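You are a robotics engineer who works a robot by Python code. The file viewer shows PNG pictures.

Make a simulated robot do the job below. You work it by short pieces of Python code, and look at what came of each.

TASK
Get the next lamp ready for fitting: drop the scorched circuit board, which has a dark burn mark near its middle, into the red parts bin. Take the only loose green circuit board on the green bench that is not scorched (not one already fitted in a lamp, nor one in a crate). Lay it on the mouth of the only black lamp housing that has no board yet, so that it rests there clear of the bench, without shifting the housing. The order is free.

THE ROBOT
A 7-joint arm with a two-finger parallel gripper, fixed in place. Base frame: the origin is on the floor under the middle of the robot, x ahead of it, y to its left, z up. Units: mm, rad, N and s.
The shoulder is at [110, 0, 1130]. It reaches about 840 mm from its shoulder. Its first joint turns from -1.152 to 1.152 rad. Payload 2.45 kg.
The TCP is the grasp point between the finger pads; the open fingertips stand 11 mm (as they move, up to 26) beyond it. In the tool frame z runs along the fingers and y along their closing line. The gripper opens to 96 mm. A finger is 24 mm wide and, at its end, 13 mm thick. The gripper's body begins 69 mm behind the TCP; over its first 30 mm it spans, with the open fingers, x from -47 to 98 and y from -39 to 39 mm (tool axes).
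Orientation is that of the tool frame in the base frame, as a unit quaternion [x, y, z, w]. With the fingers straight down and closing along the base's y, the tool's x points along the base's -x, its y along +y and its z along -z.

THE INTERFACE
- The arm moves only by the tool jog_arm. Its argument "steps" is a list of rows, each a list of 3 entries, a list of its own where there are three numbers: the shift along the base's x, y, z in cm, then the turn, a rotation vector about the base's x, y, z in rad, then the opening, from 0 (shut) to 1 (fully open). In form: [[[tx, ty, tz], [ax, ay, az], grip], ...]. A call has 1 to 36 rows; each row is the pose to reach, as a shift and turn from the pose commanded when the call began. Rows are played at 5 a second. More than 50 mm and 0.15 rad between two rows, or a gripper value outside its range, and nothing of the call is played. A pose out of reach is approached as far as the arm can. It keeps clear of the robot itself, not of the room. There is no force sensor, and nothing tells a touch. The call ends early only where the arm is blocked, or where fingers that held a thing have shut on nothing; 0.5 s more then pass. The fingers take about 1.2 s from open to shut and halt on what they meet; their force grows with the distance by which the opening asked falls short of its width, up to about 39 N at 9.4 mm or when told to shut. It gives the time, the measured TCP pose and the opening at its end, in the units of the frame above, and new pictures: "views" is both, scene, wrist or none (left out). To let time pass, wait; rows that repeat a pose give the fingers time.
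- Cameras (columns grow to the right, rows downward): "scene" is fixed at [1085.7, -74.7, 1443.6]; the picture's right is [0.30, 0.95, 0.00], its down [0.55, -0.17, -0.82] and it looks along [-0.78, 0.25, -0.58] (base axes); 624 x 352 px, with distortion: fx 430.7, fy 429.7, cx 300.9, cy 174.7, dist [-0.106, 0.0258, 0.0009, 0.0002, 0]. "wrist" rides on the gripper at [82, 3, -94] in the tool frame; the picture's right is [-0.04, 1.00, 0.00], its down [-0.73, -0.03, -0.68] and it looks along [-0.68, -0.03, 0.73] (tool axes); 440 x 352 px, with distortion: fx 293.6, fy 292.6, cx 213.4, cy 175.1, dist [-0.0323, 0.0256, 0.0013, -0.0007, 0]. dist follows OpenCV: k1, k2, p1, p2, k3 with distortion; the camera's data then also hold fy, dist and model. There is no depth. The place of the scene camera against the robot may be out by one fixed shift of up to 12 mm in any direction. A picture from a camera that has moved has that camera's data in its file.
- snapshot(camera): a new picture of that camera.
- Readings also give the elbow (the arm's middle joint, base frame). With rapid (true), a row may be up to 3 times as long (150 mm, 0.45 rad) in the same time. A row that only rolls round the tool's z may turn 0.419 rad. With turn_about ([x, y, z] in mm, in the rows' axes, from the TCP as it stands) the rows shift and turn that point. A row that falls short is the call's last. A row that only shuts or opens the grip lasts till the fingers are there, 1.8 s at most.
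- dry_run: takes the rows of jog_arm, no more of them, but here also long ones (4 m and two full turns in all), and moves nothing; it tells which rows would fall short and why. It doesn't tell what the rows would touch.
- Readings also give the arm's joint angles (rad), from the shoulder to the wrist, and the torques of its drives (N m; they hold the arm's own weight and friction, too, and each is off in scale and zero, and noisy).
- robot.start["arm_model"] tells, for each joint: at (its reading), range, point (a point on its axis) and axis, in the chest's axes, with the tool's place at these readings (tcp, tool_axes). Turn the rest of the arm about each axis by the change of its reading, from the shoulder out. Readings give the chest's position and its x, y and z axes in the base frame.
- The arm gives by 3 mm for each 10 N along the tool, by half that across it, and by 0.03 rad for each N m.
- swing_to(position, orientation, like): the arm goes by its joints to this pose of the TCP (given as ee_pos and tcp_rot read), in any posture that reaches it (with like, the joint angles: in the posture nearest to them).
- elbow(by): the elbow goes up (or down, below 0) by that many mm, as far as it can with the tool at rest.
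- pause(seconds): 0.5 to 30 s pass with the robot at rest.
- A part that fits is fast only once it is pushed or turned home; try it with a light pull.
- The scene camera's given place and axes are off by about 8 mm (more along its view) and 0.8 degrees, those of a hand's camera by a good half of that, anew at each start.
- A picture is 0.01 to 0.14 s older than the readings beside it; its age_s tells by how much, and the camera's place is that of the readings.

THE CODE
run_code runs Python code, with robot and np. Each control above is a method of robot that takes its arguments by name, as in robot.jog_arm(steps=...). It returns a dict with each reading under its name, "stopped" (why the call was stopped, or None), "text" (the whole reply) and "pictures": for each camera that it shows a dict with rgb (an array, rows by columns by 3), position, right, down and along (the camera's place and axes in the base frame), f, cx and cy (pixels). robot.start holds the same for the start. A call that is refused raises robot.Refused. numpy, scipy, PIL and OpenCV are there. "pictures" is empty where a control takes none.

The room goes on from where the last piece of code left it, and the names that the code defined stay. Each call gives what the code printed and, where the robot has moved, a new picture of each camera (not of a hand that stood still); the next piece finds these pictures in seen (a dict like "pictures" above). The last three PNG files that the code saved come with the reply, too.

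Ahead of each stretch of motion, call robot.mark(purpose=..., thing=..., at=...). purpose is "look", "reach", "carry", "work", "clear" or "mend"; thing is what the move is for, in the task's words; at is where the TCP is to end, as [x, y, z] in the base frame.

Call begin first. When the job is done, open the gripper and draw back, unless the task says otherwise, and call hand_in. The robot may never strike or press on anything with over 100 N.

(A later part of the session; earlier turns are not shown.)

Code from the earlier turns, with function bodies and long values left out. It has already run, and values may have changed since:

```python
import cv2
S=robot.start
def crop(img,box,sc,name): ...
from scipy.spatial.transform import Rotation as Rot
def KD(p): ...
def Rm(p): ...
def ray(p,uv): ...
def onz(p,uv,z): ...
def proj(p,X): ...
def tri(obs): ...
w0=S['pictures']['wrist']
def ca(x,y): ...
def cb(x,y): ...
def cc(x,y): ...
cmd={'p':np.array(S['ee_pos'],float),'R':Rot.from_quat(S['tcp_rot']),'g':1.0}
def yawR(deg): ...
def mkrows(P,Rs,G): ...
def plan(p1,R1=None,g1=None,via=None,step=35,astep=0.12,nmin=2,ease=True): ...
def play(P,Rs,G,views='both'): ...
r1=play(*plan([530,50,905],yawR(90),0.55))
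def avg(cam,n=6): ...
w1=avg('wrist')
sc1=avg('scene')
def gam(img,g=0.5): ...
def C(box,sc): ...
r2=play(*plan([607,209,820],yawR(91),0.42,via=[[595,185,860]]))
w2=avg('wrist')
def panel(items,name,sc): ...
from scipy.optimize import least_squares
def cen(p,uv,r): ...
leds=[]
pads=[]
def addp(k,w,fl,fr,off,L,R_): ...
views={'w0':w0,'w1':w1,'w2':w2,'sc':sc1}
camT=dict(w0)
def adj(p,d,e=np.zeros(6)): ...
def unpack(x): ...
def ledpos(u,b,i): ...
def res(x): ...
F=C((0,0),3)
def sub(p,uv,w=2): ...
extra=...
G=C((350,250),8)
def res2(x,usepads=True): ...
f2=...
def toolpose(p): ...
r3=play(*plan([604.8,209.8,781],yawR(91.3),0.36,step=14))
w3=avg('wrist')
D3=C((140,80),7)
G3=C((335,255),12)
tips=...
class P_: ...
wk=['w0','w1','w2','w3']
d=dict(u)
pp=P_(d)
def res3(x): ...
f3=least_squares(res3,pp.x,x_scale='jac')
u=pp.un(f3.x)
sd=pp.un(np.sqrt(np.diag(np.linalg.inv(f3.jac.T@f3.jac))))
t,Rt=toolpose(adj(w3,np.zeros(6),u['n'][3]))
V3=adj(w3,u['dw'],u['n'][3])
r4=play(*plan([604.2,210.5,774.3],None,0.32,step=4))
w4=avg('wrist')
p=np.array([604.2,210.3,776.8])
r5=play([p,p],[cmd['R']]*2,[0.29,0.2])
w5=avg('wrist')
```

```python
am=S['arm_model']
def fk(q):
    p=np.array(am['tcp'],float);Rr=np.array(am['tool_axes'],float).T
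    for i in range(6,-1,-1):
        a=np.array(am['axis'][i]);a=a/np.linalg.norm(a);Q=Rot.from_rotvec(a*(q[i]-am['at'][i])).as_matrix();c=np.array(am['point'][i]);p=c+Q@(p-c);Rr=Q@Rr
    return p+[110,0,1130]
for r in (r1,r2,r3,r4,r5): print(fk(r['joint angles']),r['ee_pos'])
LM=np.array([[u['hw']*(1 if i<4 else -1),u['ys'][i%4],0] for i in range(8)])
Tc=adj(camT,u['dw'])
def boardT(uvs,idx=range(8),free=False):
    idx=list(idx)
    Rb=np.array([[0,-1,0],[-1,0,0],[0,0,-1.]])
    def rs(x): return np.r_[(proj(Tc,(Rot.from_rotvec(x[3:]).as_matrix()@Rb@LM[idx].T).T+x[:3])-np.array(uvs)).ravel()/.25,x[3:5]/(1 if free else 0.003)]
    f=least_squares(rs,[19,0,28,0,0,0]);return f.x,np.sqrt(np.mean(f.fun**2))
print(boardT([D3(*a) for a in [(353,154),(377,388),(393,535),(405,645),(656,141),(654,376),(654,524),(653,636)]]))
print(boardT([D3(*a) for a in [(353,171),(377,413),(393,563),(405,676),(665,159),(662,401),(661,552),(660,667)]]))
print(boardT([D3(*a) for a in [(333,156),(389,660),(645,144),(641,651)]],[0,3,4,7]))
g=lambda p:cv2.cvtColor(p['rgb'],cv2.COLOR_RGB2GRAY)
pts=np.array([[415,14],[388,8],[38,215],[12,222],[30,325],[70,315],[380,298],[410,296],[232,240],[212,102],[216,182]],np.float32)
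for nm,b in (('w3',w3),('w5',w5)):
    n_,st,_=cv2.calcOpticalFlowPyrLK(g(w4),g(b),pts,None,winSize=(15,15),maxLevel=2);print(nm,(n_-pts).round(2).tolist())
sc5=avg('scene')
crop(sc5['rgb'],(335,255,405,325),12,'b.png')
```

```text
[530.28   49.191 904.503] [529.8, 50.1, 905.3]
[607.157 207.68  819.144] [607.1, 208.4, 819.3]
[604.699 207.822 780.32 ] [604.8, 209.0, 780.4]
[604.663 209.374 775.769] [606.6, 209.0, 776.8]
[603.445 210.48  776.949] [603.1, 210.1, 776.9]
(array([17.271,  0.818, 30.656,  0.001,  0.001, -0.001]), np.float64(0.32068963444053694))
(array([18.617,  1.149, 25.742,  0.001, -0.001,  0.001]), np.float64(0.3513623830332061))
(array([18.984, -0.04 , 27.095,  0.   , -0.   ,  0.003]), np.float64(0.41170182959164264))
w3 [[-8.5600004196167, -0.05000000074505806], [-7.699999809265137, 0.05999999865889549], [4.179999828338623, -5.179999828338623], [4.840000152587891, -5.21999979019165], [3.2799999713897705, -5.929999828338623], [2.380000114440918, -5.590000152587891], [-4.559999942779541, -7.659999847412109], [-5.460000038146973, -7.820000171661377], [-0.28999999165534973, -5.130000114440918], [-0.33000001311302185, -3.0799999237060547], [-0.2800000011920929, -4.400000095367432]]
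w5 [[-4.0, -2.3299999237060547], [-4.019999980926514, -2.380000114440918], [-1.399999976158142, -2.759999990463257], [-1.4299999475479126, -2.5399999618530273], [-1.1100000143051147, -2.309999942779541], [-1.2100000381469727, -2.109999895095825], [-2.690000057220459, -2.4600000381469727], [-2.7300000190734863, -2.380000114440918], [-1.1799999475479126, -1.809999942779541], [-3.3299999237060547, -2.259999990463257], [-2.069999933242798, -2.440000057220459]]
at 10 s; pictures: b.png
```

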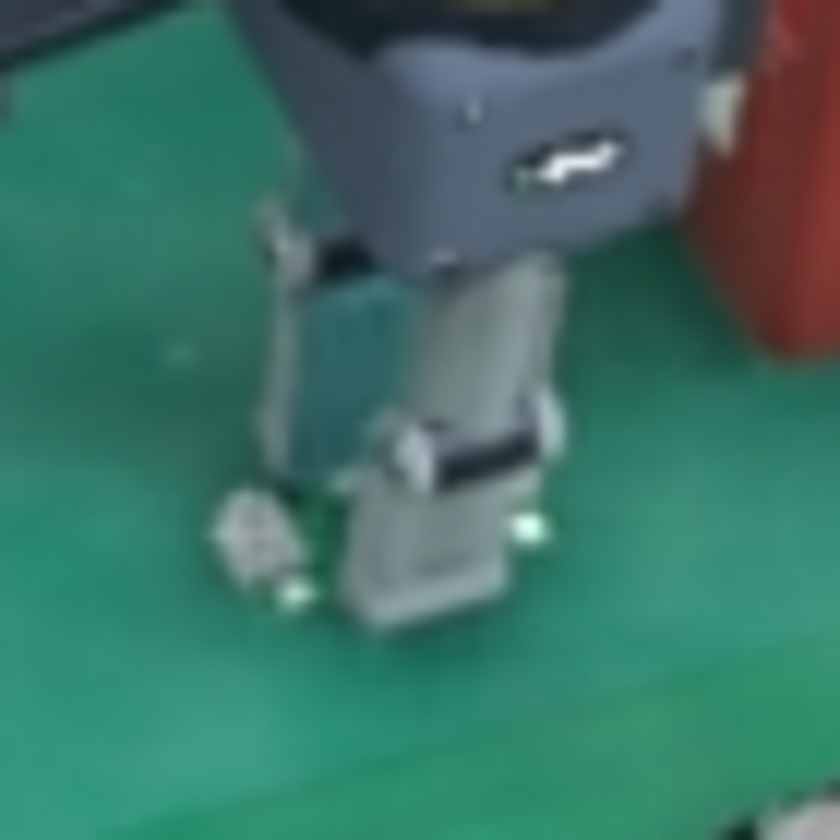

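```python
robot.mark(purpose='mend',thing='the scorched circuit board',at=[604.2,210.0,774.0])
r6=play([np.array([604.2,210.3,777.3])]*2+[np.array([604.0,210.0,774.0])],[cmd['R']]*3,[0.25,0.31,0.31])
w6=avg('wrist')
print(fk(r6['joint angles']))
crop(w6['rgb'],(140,80,290,220),7,'a.png')
```

```text
time_s: 11.1
ee_pos: [603.9, 209.8, 776.3]
tcp_rot: [0.716, -0.698, 0.0, 0.0]
grip_width: 30.0
joint angles: [-0.264, 1.299, 0.264, 1.127, -0.372, 0.759, -0.983]
joint torques: [1.21, -10.93, 1.11, -3.02, -0.32, -0.24, -0.06]
elbow: [413.4, 91.9, 1187.5]
joints allow a turn about the tool's z of: [4.712, -2.269]
chest position: [110.6, -0.9, 1130.5]
chest axes: [[1.0, 0.0, 0.0001], [0.0, 1.0, 0.0], [-0.0001, 0.0, 1.0]]
[603.935 210.714 776.308]
at 11 s; pictures: scene, wrist, a.png
```

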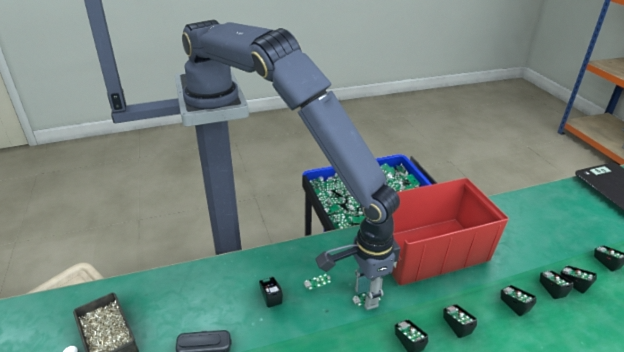

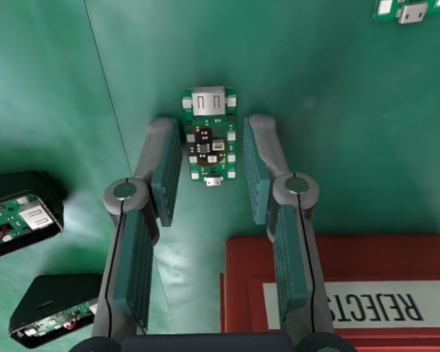

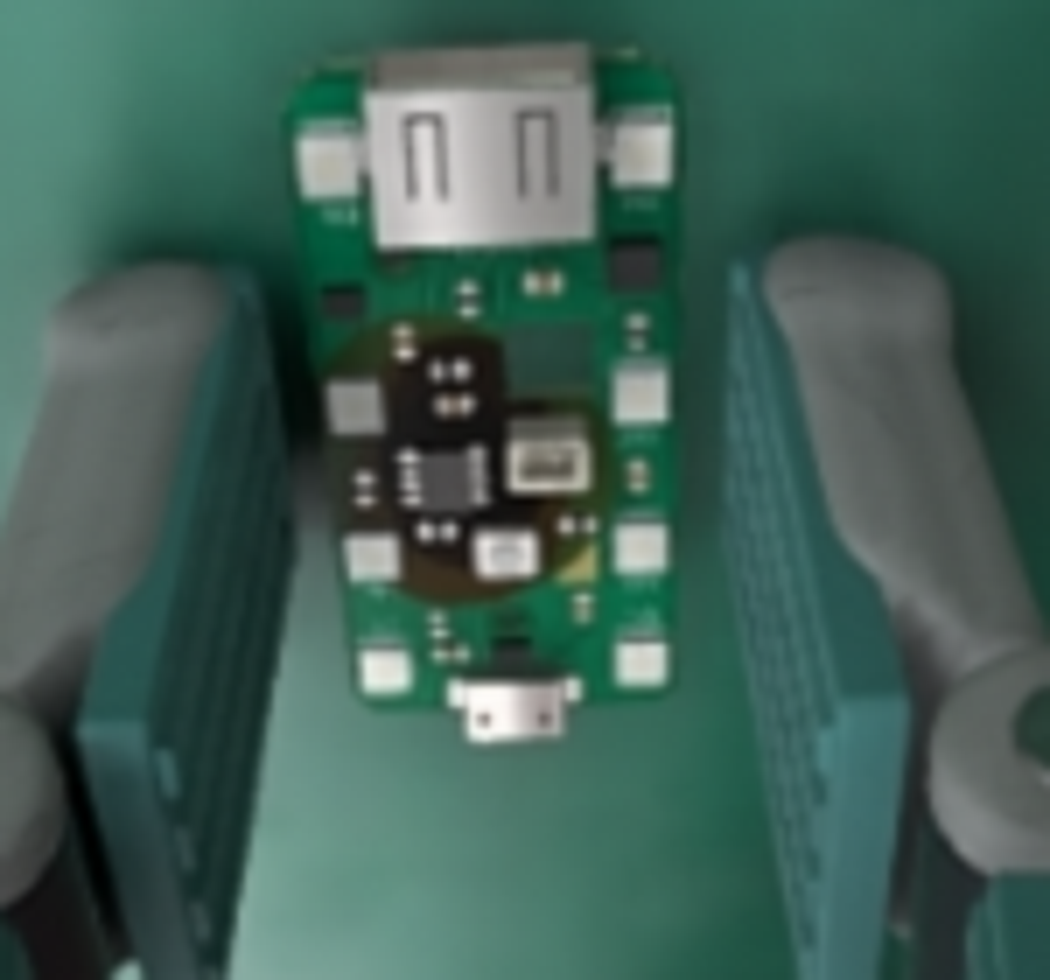

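```python
print(boardT([D3(*a) for a in [(329,166),(355,408),(373,558),(385,671),(642,153),(640,396),(641,547),(641,662)]]))
r7=play([cmd['p']],[cmd['R']],[0.22])
w7=avg('wrist')
print(fk(r7['joint angles']))
crop(w7['rgb'],(140,80,290,220),7,'a.png')
```

```text
(array([18.964, -0.291, 25.933,  0.001, -0.   ,  0.   ]), np.float64(0.3442915639342202))
time_s: 12.1
ee_pos: [603.6, 207.8, 777.1]
tcp_rot: [0.716, -0.698, 0.0, 0.0]
grip_width: 20.2
joint angles: [-0.262, 1.297, 0.264, 1.127, -0.372, 0.761, -0.984]
joint torques: [0.13, -9.47, 1.45, -3.63, -0.15, -0.44, 0.01]
elbow: [417.5, 90.1, 1191.5]
joints allow a turn about the tool's z of: [4.712, -2.269]
chest position: [110.5, -1.0, 1130.5]
chest axes: [[1.0, 0.0, 0.0002], [0.0, 1.0, 0.0001], [-0.0002, -0.0001, 1.0]]
[604.682 209.661 777.371]
at 12 s; pictures: scene, wrist, a.png
```

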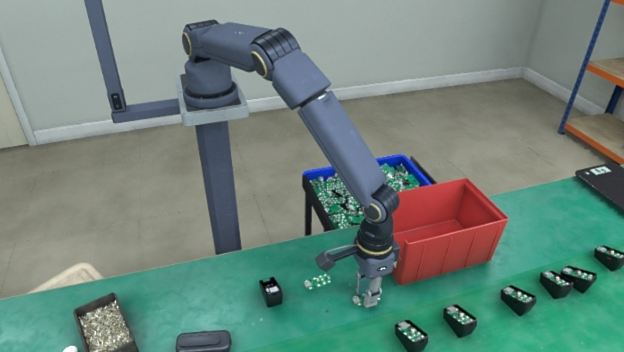

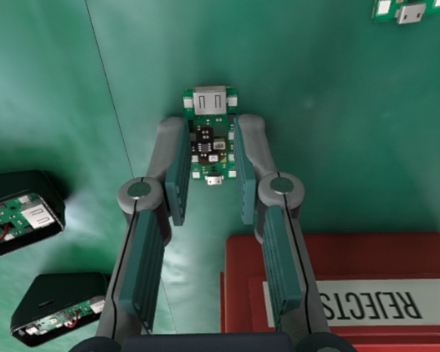

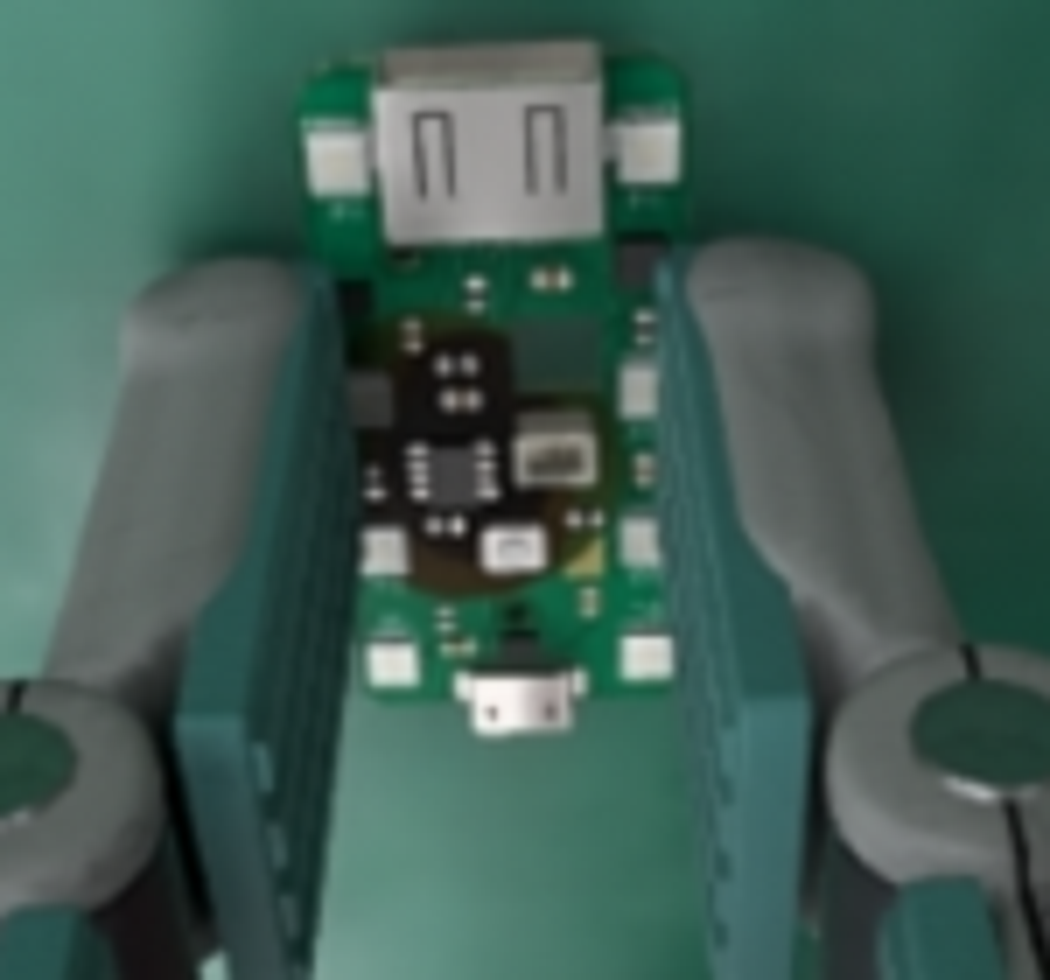

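```python
print(boardT([D3(*a) for a in [(337,162),(393,663),(649,151),(646,655)]],[0,3,4,7]))
r8=play([np.array([604.2,210.0,781.0])],[cmd['R']],[0.22])
w8=avg('wrist')
print(fk(r8['joint angles']))
crop(w8['rgb'],(140,80,290,220),7,'a.png')
```

```text
(array([18.534,  0.198, 27.121, -0.   ,  0.001,  0.001]), np.float64(0.3485350607391802))
time_s: 12.7
ee_pos: [604.0, 210.0, 779.5]
tcp_rot: [0.716, -0.698, 0.0, 0.0]
grip_width: 20.0
joint angles: [-0.262, 1.288, 0.264, 1.138, -0.372, 0.761, -0.984]
joint torques: [0.32, -13.66, 2.2, -3.82, -0.03, -0.06, 0.05]
elbow: [415.8, 90.9, 1190.7]
joints allow a turn about the tool's z of: [4.712, -2.269]
chest position: [110.7, -0.9, 1130.5]
chest axes: [[1.0, 0.0, 0.0], [0.0, 1.0, 0.0], [0.0, 0.0, 1.0]]
[603.242 209.548 779.828]
at 13 s; pictures: scene, wrist, a.png
```

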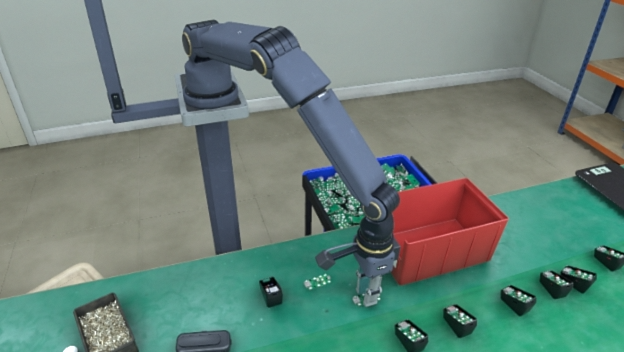

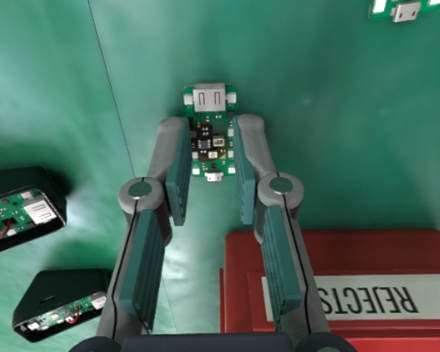

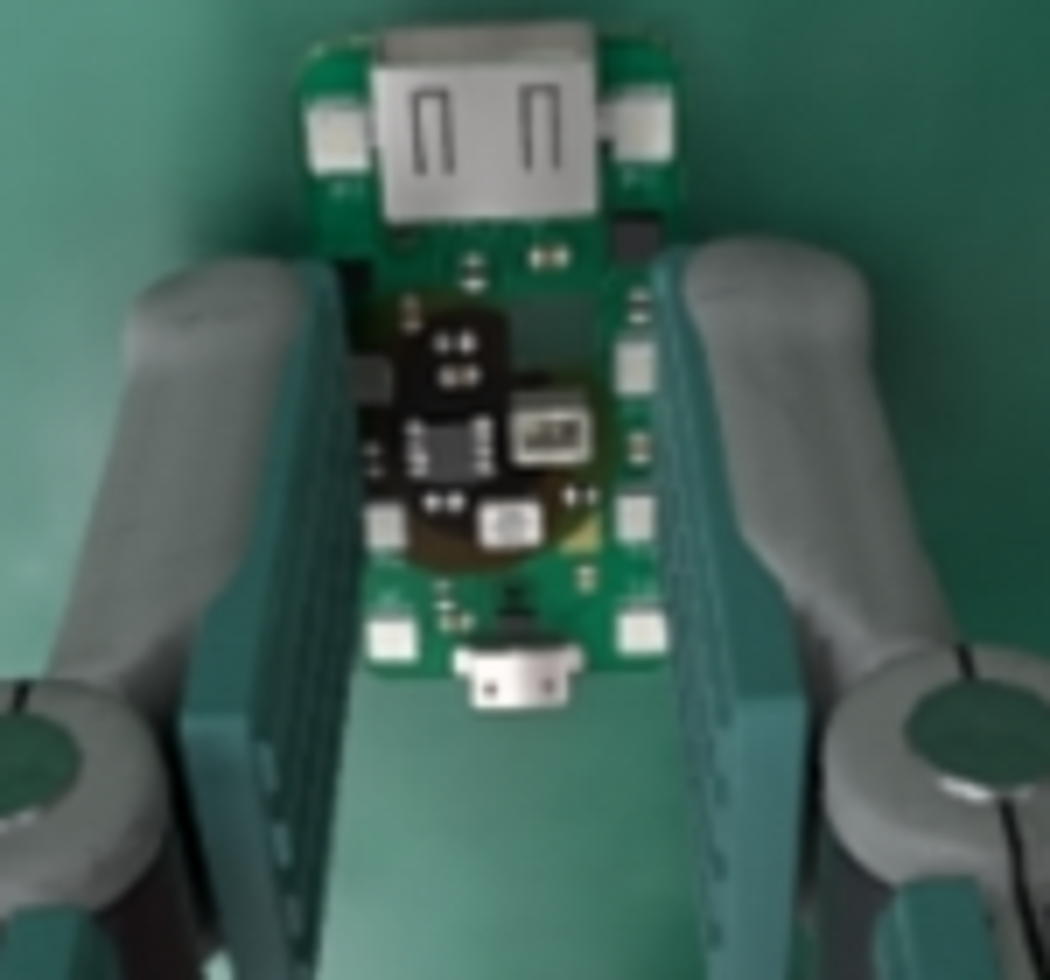

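```python
b8=boardT([D3(*a) for a in [(337,139),(391,639),(644,127),(642,631)]],[0,3,4,7]);print(b8)
zl=b8[0][2]
for h in (4,5,6):
    print(h,[onz(Tc,D3(*a),zl-h).round(1) for a in [(375,66),(595,58),(386,222),(598,214)]])
print('base',[onz(Tc,D3(*a),zl+0.7).round(1) for a in [(384,30),(592,22)]])
print('pcb',[onz(Tc,D3(*a),zl+0.7).round(1) for a in [(345,46),(640,38),(299,100),(683,90),(420,678),(620,675)]])
```

```text
(array([18.879,  0.043, 29.529,  0.   ,  0.   ,  0.002]), np.float64(0.16242816680476188))
4 [array([25.6, -6.4, 25.5]), array([25.6,  6.6, 25.5]), array([15.1, -6.6, 25.5]), array([15.1,  6.6, 25.5])]
5 [array([26.1, -6.3, 24.5]), array([26. ,  6.6, 24.5]), array([15.7, -6.6, 24.5]), array([15.7,  6.6, 24.5])]
6 [array([26.6, -6.3, 23.5]), array([26.5,  6.5, 23.5]), array([16.3, -6.5, 23.5]), array([16.3,  6.5, 23.5])]
base [array([25.7, -6.1, 30.2]), array([25.7,  6.6, 30.2])]
pcb [array([24.8, -8.6, 30.2]), array([24.5,  9.5, 30.2]), array([ 21.3, -11.8,  30.2]), array([20.9, 12.1, 30.2]), array([-27.9,  -7.8,  30.2]), array([-28.3,   7.9,  30.2])]
at 13 s; pictures: none, as the robot has not moved
```

```python
robot.mark(purpose='mend',thing='the scorched circuit board',at=[604.7,190.3,778.2])
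P,Rs,Gs=plan([604.7,190.3,778.2],via=[[604.7,192,781]],step=10)
r9=play(P+[P[-1]],Rs+[Rs[-1]],Gs+[0.07])
w9=avg('wrist')
print(fk(r9['joint angles']))
crop(w9['rgb'],(140,90,290,230),7,'a.png')
```

```text
time_s: 14.6
ee_pos: [605.5, 190.2, 778.4]
tcp_rot: [0.716, -0.698, -0.001, 0.0]
grip_width: 13.2
joint angles: [-0.222, 1.274, 0.262, 1.18, -0.377, 0.733, -1.009]
joint torques: [0.1, -13.17, 2.19, -3.94, -0.05, -0.04, 0.05]
elbow: [417.0, 76.3, 1200.2]
joints allow a turn about the tool's z of: [4.712, -2.269]
chest position: [110.7, -0.9, 1130.5]
chest axes: [[1.0, 0.0, 0.0], [0.0, 1.0, 0.0], [0.0, 0.0, 1.0]]
[604.35 189.5  778.31]
at 15 s; pictures: scene, wrist, a.png
```

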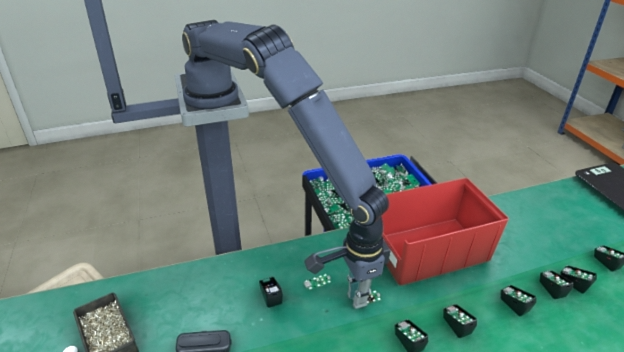

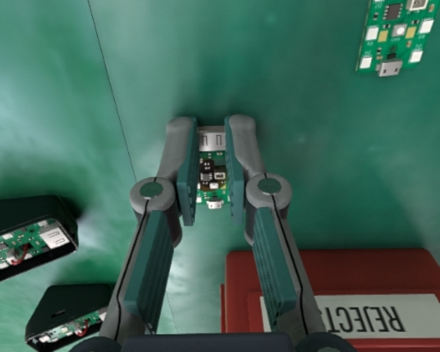

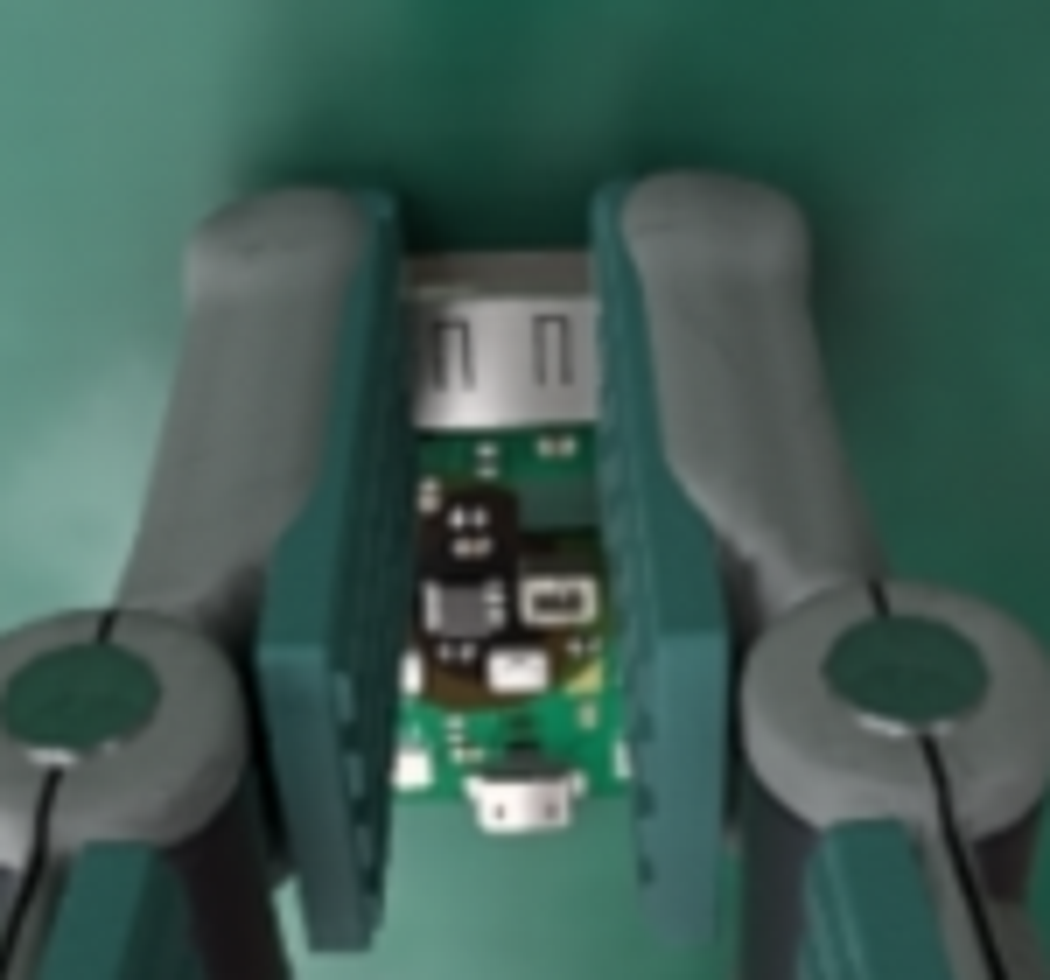

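```python
SC=adj(sc1,u['ds']);V1=adj(w1,u['dw'],u['n'][1]);V0=adj(w0,u['dw'],u['n'][0]);V2=adj(w2,u['dw'],u['n'][2])
print([onz(SC,cc(*a),747.7).round() for a in [(280,838),(915,665),(78,530)]])
print(tri([(SC,cc(335,550)),(V1,F(475,975))]),tri([(SC,cc(287,660)),(V1,F(528,826))]))
print([onz(SC,cc(*a),868).round() for a in [(335,550),(1037,375),(745,90),(105,222)]])
pl=plan([524,392,802],yawR(90.5),via=[[604,188,860],[520,170,905],[520,270,915],[524,400,930]],step=32)
print(np.round(pl[0]));print(robot.dry_run(steps=mkrows(*pl))['text'])
```

```text
[array([593., 290., 748.]), array([593., 514., 748.]), array([457., 286., 748.])]
(array([597.74 , 283.899, 872.924]), [0.6, 0.6]) (array([584.344, 285.582, 816.4  ]), [0.4, 0.4])
[array([594., 287., 868.]), array([594., 518., 868.]), array([446., 518., 868.]), array([447., 287., 868.])]
[[603. 190. 795.]
 [598. 189. 815.]
 [588. 189. 836.]
 [574. 194. 857.]
 [559. 206. 876.]
 [545. 226. 890.]
 [535. 253. 899.]
 [529. 282. 902.]
 [525. 311. 900.]
 [524. 339. 893.]
 [523. 363. 879.]
 [524. 380. 860.]
 [524. 389. 839.]
 [524. 392. 819.]
 [524. 392. 802.]]
every row is in reach
at 15 s; pictures: scene, wrist
```

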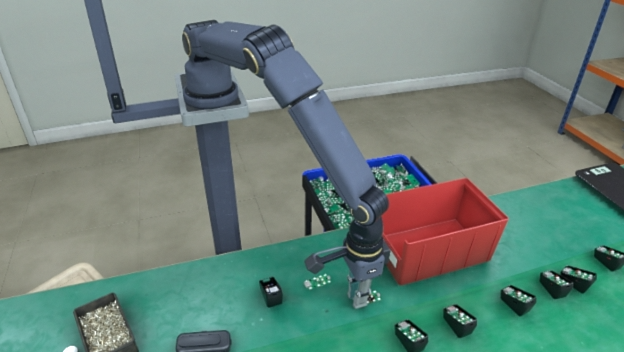

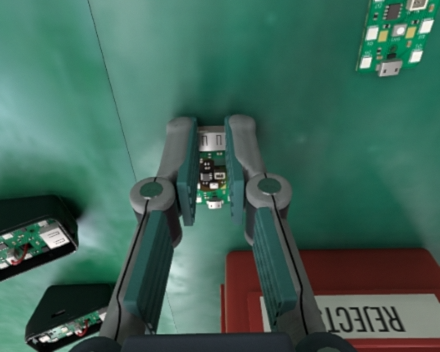

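```python
robot.mark(purpose='carry',thing='the scorched circuit board, into the red parts bin',at=[524,392,802])
r10=play(*pl)
crop(r10['pictures']['wrist']['rgb'],(140,90,290,230),5,'a.png')
```

```text
time_s: 16.2
ee_pos: [548.2, 219.7, 885.7]
tcp_rot: [0.711, -0.703, 0.002, -0.003]
grip_width: 0.0
joint angles: [-0.278, 0.927, 0.286, 1.508, -0.342, 0.749, -0.876]
joint torques: [0.19, -11.59, 2.66, -4.45, 0.07, 0.04, 0.0]
elbow: [371.7, 82.0, 1303.4]
joints allow a turn about the tool's z of: [4.712, -2.618]
chest position: [110.7, -0.9, 1130.5]
chest axes: [[1.0, 0.0, 0.0], [0.0, 1.0, 0.0], [0.0, 0.0, 1.0]]
stopped in row 6: the held thing left the tool; the commanded pose is now the measured one
at 16 s; pictures: scene, wrist, a.png
```

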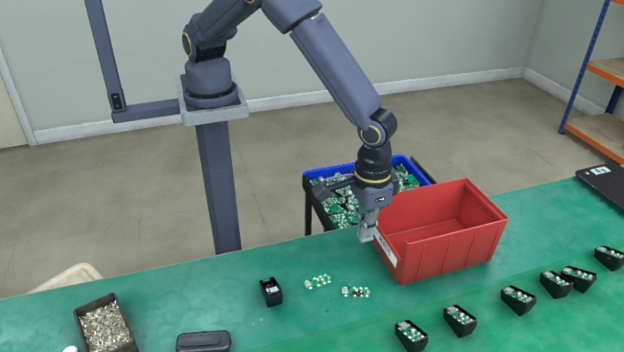

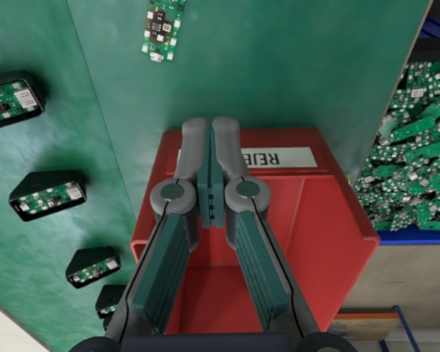

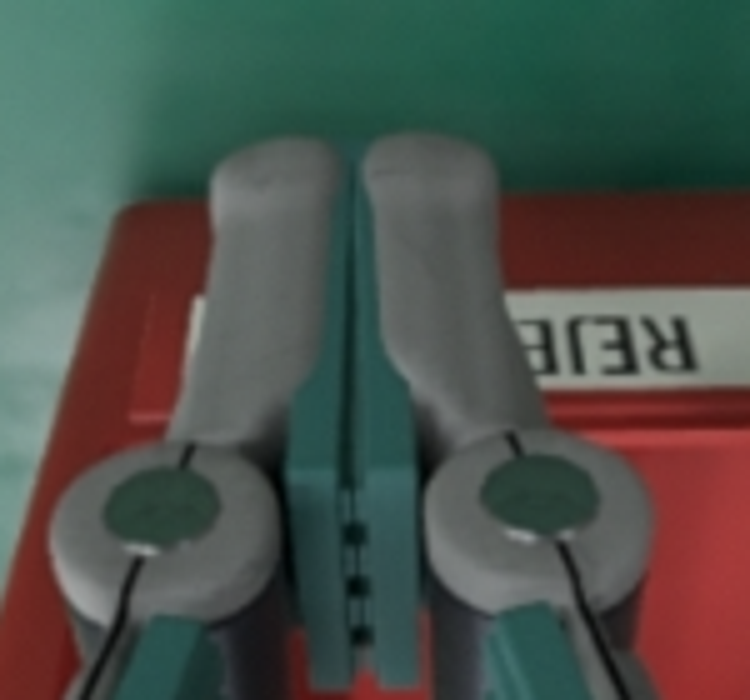

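```python
cmd.update(p=np.array(r10['ee_pos'],float),R=Rot.from_quat(r10['tcp_rot']),g=0.07)
w10=avg('wrist');sc10=avg('scene')
print(toolpose(w10),fk(r10['joint angles']))
crop(w10['rgb'],(125,0,205,75),12,'a.png')
crop(sc10['rgb'],(295,262,385,312),12,'b.png')
crop(w9['rgb'],(345,0,440,90),10,'c.png')
```

```text
(array([548.867, 219.487, 886.797]), array([[ 0.013, -1.   ,  0.007],
       [-1.   , -0.013, -0.   ],
       [ 0.   , -0.007, -1.   ]])) [549.207 219.741 886.887]
at 16 s; pictures: a.png, b.png, c.png
```

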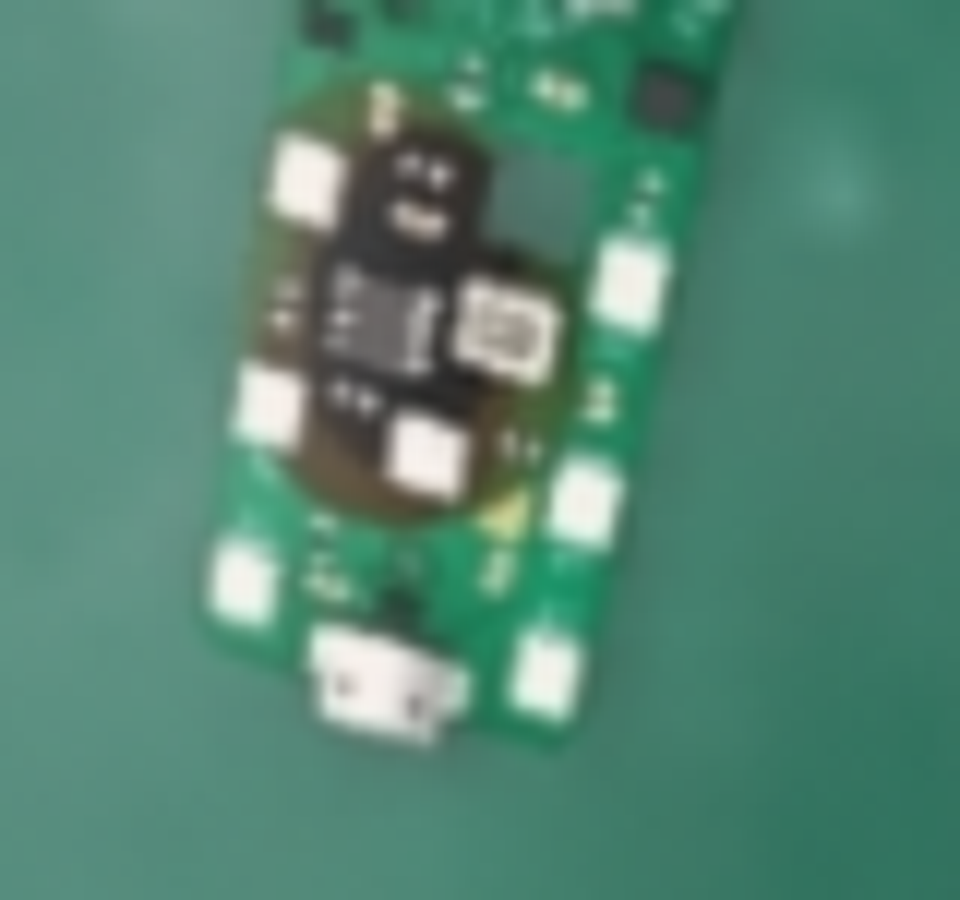

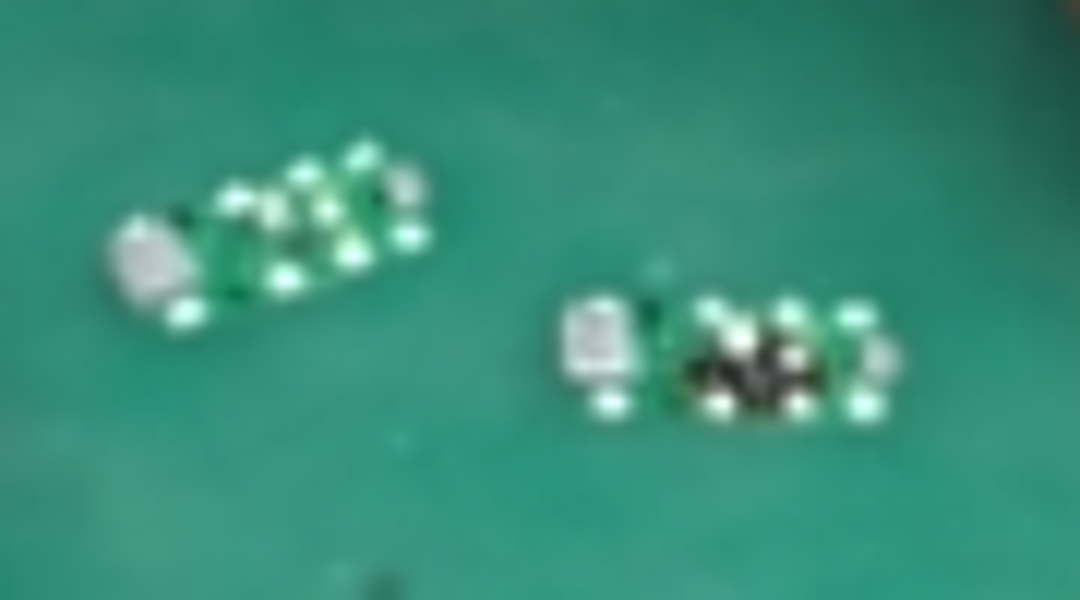

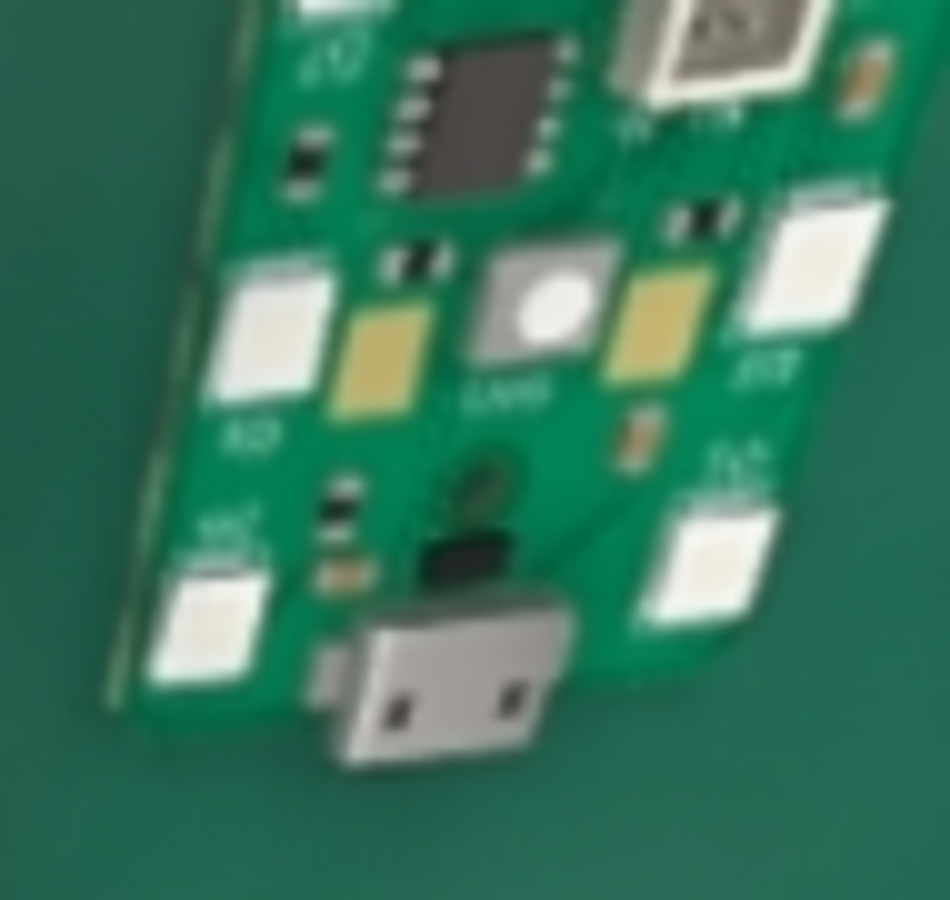

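```python
def fitboard(obs,x0):
    def rs(x):
        uu=dict(u);uu['b']=x
        return np.concatenate([(proj(p,ledpos(uu,'b',i))[0]-uv) for p,i,uv in obs])
    f=least_squares(rs,x0);return f.x,np.sqrt(np.mean(f.fun**2))
V10=adj(w10,u['dw']);H=C((125,0),12);J=C((295,262),12)
print(fitboard([(V10,i,H(*a)) for i,a in zip([1,2,3,5,6,7],[(307,180),(271,408),(243,583),(630,284),(585,503),(546,675)])],[580,180,-.3]))
print(fitboard([(SC,i,cen(sc10,J(*a),1.6)) for i,a in zip([0,1,2,3,6,7],[(611,402),(719,405),(798,405),(866,405),(789,313),(855,315)])],[580,180,-.3]))
V9=adj(w9,u['dw']);K9=C((345,0),10)
gb=fitboard([(V9,i,K9(*a)) for i,a in zip([2,3,6,7],[(271,337),(209,626),(814,268),(710,567)])],[537,111,.1]);print(gb)
def tob(X,b): 
    c,s=np.cos(b[2]),np.sin(b[2]);d=X[:2]-b[:2];return np.array([c*d[0]+s*d[1],-s*d[0]+c*d[1]]).round(1)
for h in (1,1.5,2,2.5):
    print(h,[tob(onz(V9,K9(*a),u['z']+h),gb[0]) for a in [(343,768),(535,745),(372,625),(574,603)]],[ (18.617-onz(Tc,D3(*a),25.742-h)[0]).round(1) for a in [(535,745),(535,685)]])
```

```text
(array([576.624, 176.993,  -0.33 ]), np.float64(0.07872876790727969))
(array([576.611, 176.534,  -0.336]), np.float64(0.10826191014655373))
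(array([536.66 , 113.119,   0.111]), np.float64(0.27396512925706185))
1 [array([ 3.4, 48.5]), array([-4.3, 48.4]), array([ 3.7, 42.4]), array([-4.1, 42.5])] [np.float64(48.9), np.float64(42.7)]
1.5 [array([ 3.6, 48.2]), array([-4. , 48.2]), array([ 4. , 42.2]), array([-3.8, 42.3])] [np.float64(48.4), np.float64(42.2)]
2 [array([ 3.9, 48. ]), array([-3.7, 47.9]), array([ 4.2, 42. ]), array([-3.5, 42.1])] [np.float64(48.0), np.float64(41.7)]
2.5 [array([ 4.2, 47.7]), array([-3.4, 47.7]), array([ 4.5, 41.8]), array([-3.2, 41.8])] [np.float64(47.5), np.float64(41.3)]
at 16 s; pictures: none, as the robot has not moved
```

```python
robot.mark(purpose='mend',thing='the scorched circuit board',at=[583,197,774])
P,Rs,Gs=plan([583.1,197.0,786],yawR(-19),0.69,via=[[580,195,850]],astep=0.16)
Gs=[min(0.69,0.15+0.07*i) for i in range(len(P))]
r11=play(P,Rs,Gs)
w11=avg('wrist');sc11=avg('scene')
print(fk(r11['joint angles']),toolpose(w11))
crop(w11['rgb'],(110,90,310,200),6,'a.png')
crop(sc11['rgb'],(315,245,400,315),12,'b.png')
```

```text
Traceback (most recent call last):
  File "code27", line 5, in <module>
    r11=play(P,Rs,Gs)
  File "code3", line 34, in play
    r=robot.jog_arm(steps=mkrows(P,Rs,G),views=views)
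Refused: row 7 steps farther than a row can; nothing moved
at 16 s; pictures: scene, wrist
```

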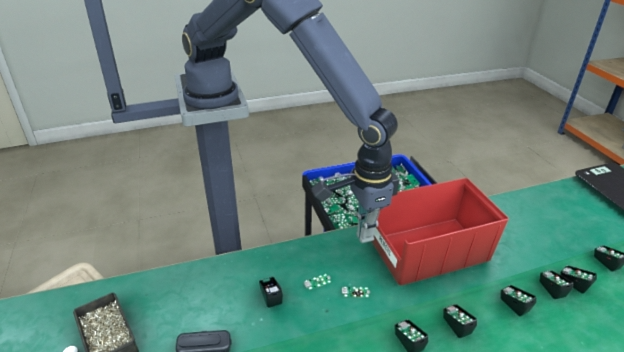

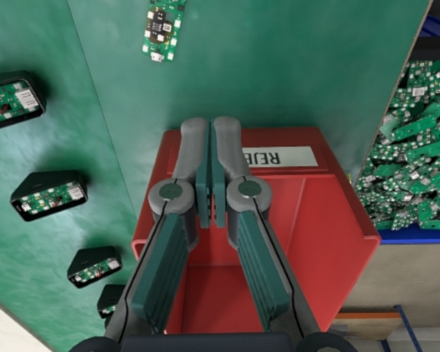

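```python
P,Rs,Gs=plan([583.1,197.0,786],yawR(-19),0.69,via=[[580,195,850]],astep=0.145)
Gs=[min(0.69,0.15+0.07*i) for i in range(len(P))]
r11=play(P,Rs,Gs)
w11=avg('wrist');sc11=avg('scene')
print(fk(r11['joint angles']),toolpose(w11))
crop(w11['rgb'],(110,90,310,200),6,'a.png')
crop(sc11['rgb'],(315,245,400,315),12,'b.png')
```

```text
time_s: 19.9
ee_pos: [584.4, 197.2, 786.3]
tcp_rot: [0.163, 0.987, -0.001, -0.003]
grip_width: 66.1
joint angles: [-0.476, 1.203, -0.14, 1.285, 0.211, 0.674, 0.586]
joint torques: [0.17, -12.73, -0.46, -3.58, -0.03, -0.06, -0.02]
elbow: [388.1, 139.2, 1220.1]
joints allow a turn about the tool's z of: [2.793, -4.363]
chest position: [110.7, -0.9, 1130.5]
chest axes: [[1.0, 0.0, 0.0], [0.0, 1.0, 0.0], [0.0, 0.0, 1.0]]
[584.057 196.591 786.814] (array([584.619, 196.758, 786.773]), array([[-0.947,  0.322, -0.007],
       [ 0.322,  0.947, -0.002],
       [ 0.005, -0.004, -1.   ]]))
at 20 s; pictures: scene, wrist, a.png, b.png
```

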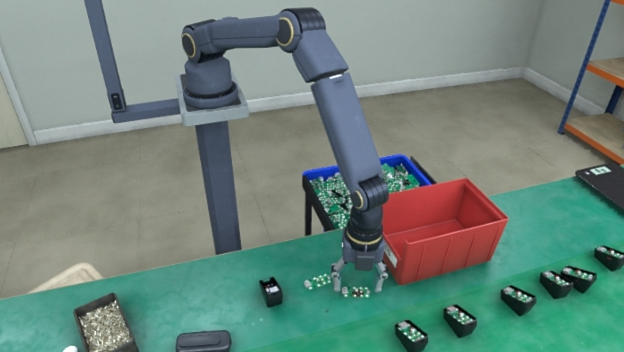

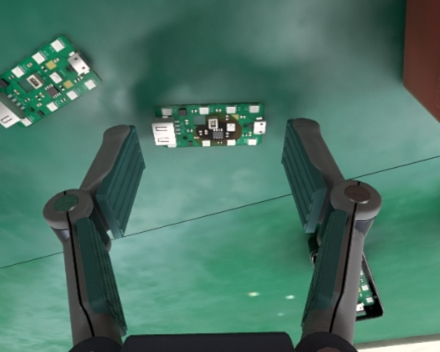

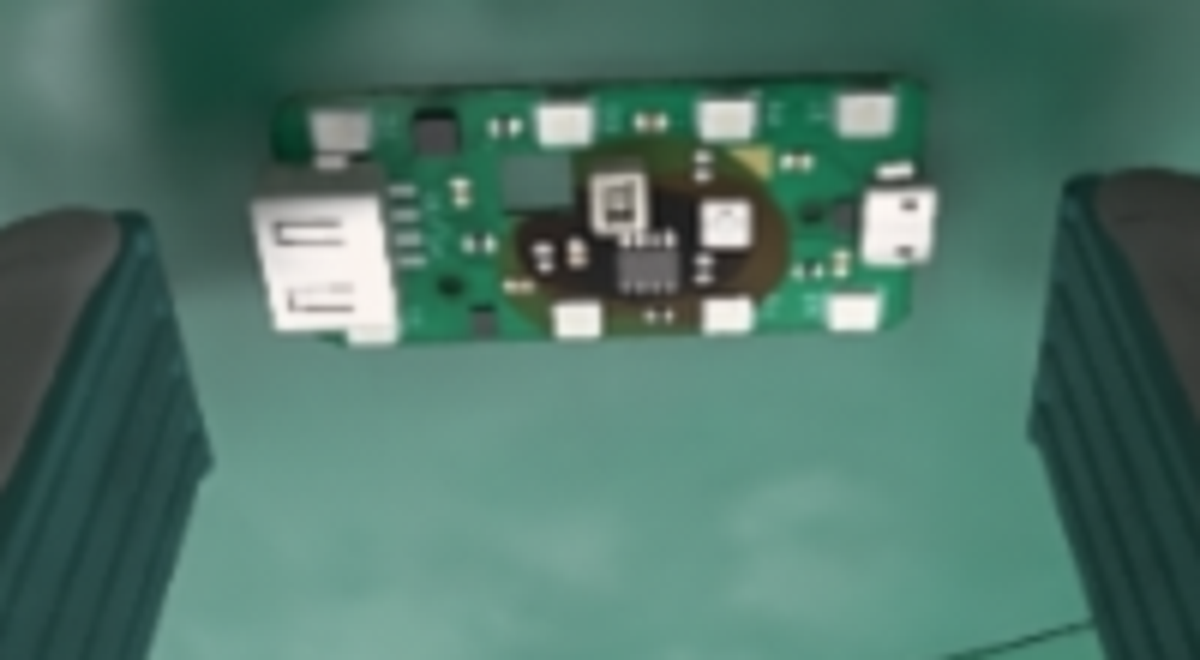

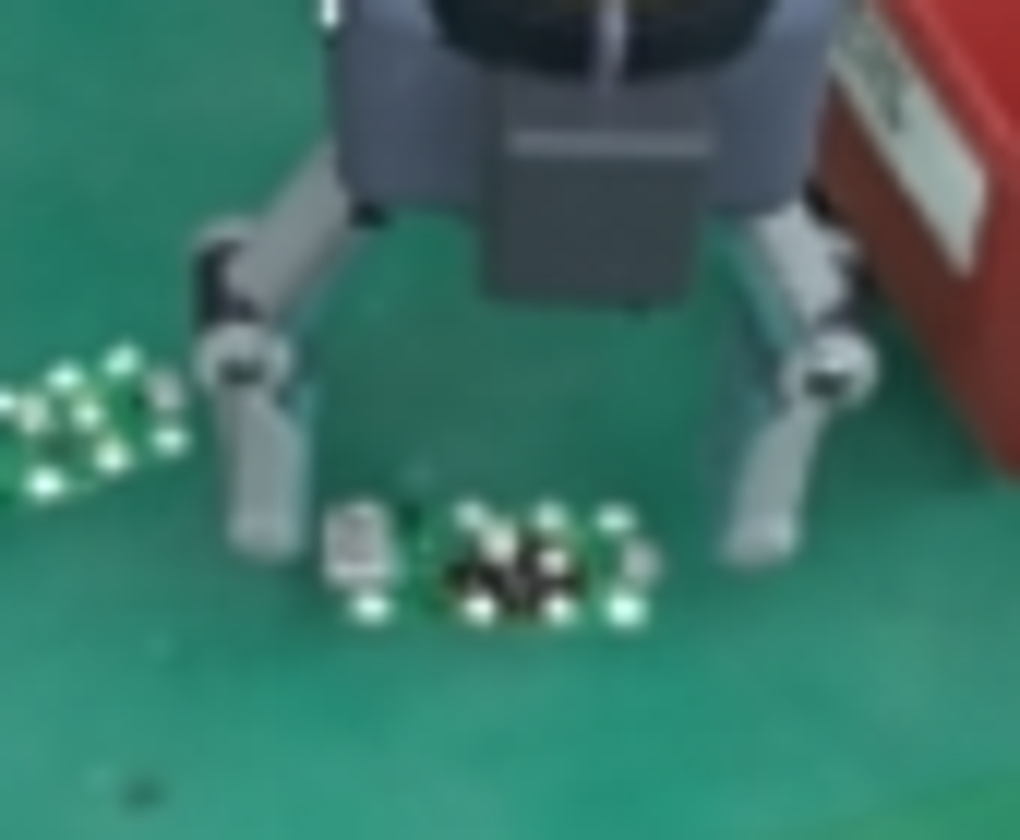

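```python
LC=LM-[0,20.6,0]
RbL=np.diag([-1.,1,-1])
def boardL(uvs,idx=range(8),free=False,x0=[0,0,28,0,0,0]):
    idx=list(idx)
    def rs(x): return np.r_[(proj(Tc,(Rot.from_rotvec(x[3:]).as_matrix()@RbL@LC[idx].T).T+x[:3])-np.array(uvs)).ravel()/.25,x[3:5]/(1 if free else 0.005)]
    f=least_squares(rs,x0);return f.x,np.sqrt(np.mean(f.fun**2))
D11=C((110,90),6)
print(boardL([D11(*a) for a in [(578,320),(728,316),(854,312),(340,130),(565,124),(727,119),(865,115)]],[1,2,3,4,5,6,7]))
def padtip(a,b,hx=11.9):
    o=[]
    for uv in (a,b):
        p,d=ray(Tc,uv);o.append((p+d*(hx-p[0])/d[0]).round(1))
    return o
print(padtip(D11(145,212),D11(1065,178)),padtip(D11(216,461),D11(1027,432),-11.9))
```

```text
(array([-0.496, -0.811, 36.635, -0.003, -0.003,  0.007]), np.float64(0.5162042660914626))
[array([ 11.9, -33.5,  21.5]), array([11.9, 33.3, 21.4])] [array([-11.9, -32.9,  21.3]), array([-11.9,  33.2,  21.4])]
at 20 s; pictures: none, as the robot has not moved
```

```python
P,Rs,Gs=plan([583.3,196.1,772.3],None,0.65,step=7)
r12=play(P+[P[-1]],Rs+[Rs[-1]],Gs+[0.536])
w12=avg('wrist')
print(fk(r12['joint angles']))
crop(w12['rgb'],(110,90,310,200),6,'a.png')
```

```text
time_s: 21.5
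ee_pos: [585.0, 196.4, 773.1]
tcp_rot: [0.162, 0.987, 0.0, -0.002]
grip_width: 54.8
joint angles: [-0.471, 1.236, -0.134, 1.265, 0.213, 0.66, 0.583]
joint torques: [0.63, -12.48, -1.06, -3.12, -0.12, 0.08, 0.01]
elbow: [390.8, 139.6, 1210.5]
joints allow a turn about the tool's z of: [2.793, -4.363]
chest position: [110.7, -0.9, 1130.5]
chest axes: [[1.0, 0.0, 0.0], [0.0, 1.0, 0.0], [0.0, 0.0, 1.0]]
[584.033 196.785 773.667]
at 22 s; pictures: scene, wrist, a.png
```

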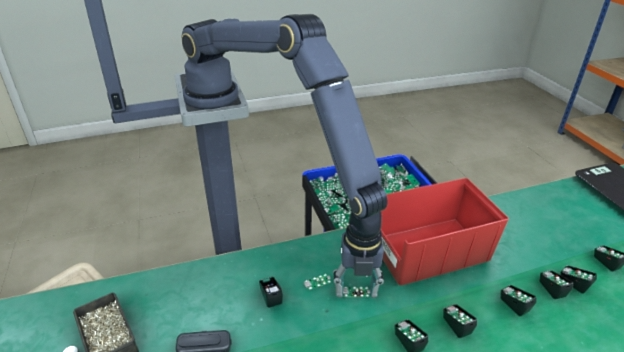

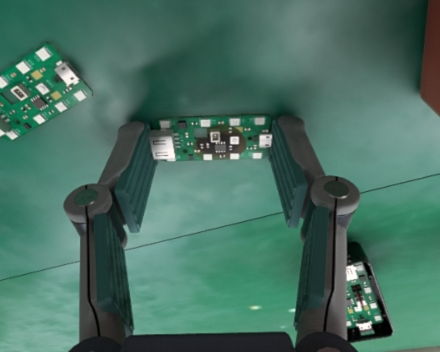

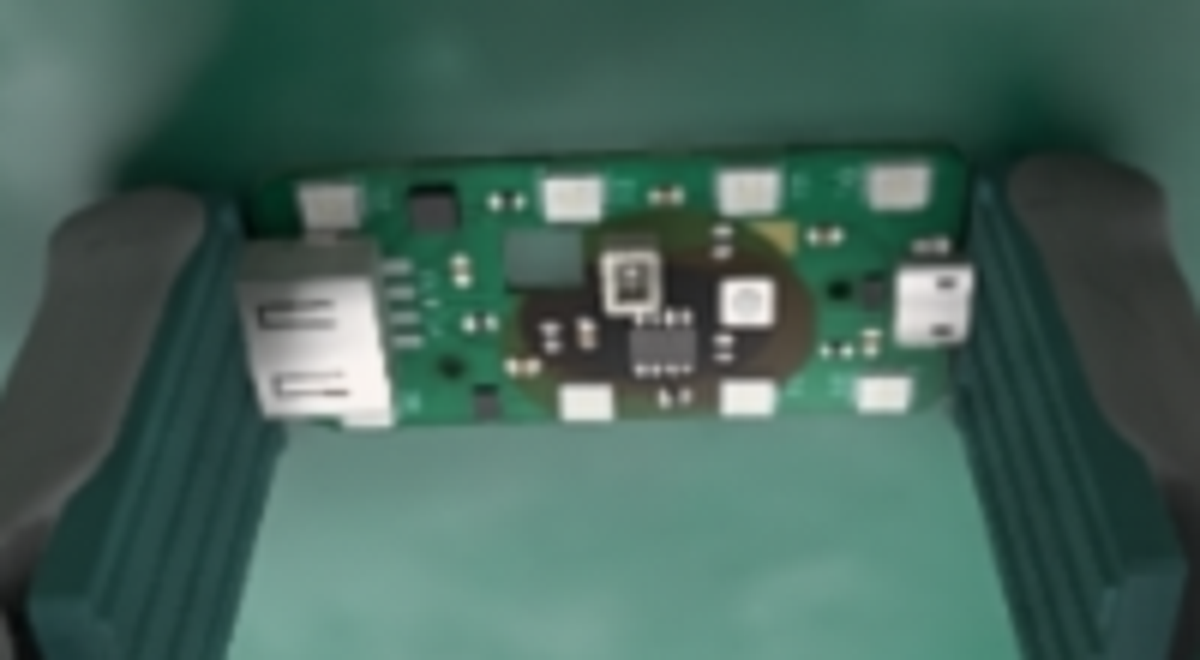

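```python
uv12=[D11(*a) for a in [(587,402),(748,398),(885,394),(329,206),(573,199),(749,193),(898,188)]]
b12=boardL(uv12,[1,2,3,4,5,6,7]);print(b12)
robot.mark(purpose='carry',thing='the scorched circuit board, into the red parts bin',at=[524,400,825])
r13=play(*plan([583.3,196.1,788],step=7))
w13=avg('wrist')
def track(pa,pb,uvs):
    n_,st,_=cv2.calcOpticalFlowPyrLK(g(pa),g(pb),np.array(uvs,np.float32),None,winSize=(11,11),maxLevel=1);return n_
n13=track(w12,w13,uv12);print((n13-uv12).round(2).tolist());print(boardL(n13,[1,2,3,4,5,6,7],free=True),boardL(uv12,[1,2,3,4,5,6,7],free=True))
crop(w13['rgb'],(110,90,310,200),6,'a.png')
```

```text
(array([ 0.832,  0.142, 23.329, -0.004, -0.002,  0.002]), np.float64(0.512692614033815))
time_s: 22.5
ee_pos: [584.1, 195.6, 789.4]
tcp_rot: [0.162, 0.987, -0.001, -0.002]
grip_width: 54.8
joint angles: [-0.473, 1.196, -0.138, 1.29, 0.209, 0.675, 0.585]
joint torques: [0.11, -12.91, -0.83, -3.89, -0.03, 0.05, 0.04]
elbow: [385.9, 138.9, 1222.3]
joints allow a turn about the tool's z of: [2.967, -4.363]
chest position: [110.7, -0.9, 1130.5]
chest axes: [[1.0, 0.0, 0.0], [0.0, 1.0, 0.0], [0.0, 0.0, 1.0]]
[[0.06, 0.01], [0.06, -0.0], [0.1, -0.02], [0.09, -0.25], [0.05, -0.11], [0.01, -0.06], [0.08, -0.16]]
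(array([ 0.761,  0.163, 23.523, -0.019, -0.012, -0.004]), np.float64(0.32328829544695786)) (array([ 0.723,  0.136, 23.508, -0.016, -0.007, -0.003]), np.float64(0.24905251394231318))
at 23 s; pictures: scene, wrist, a.png
```

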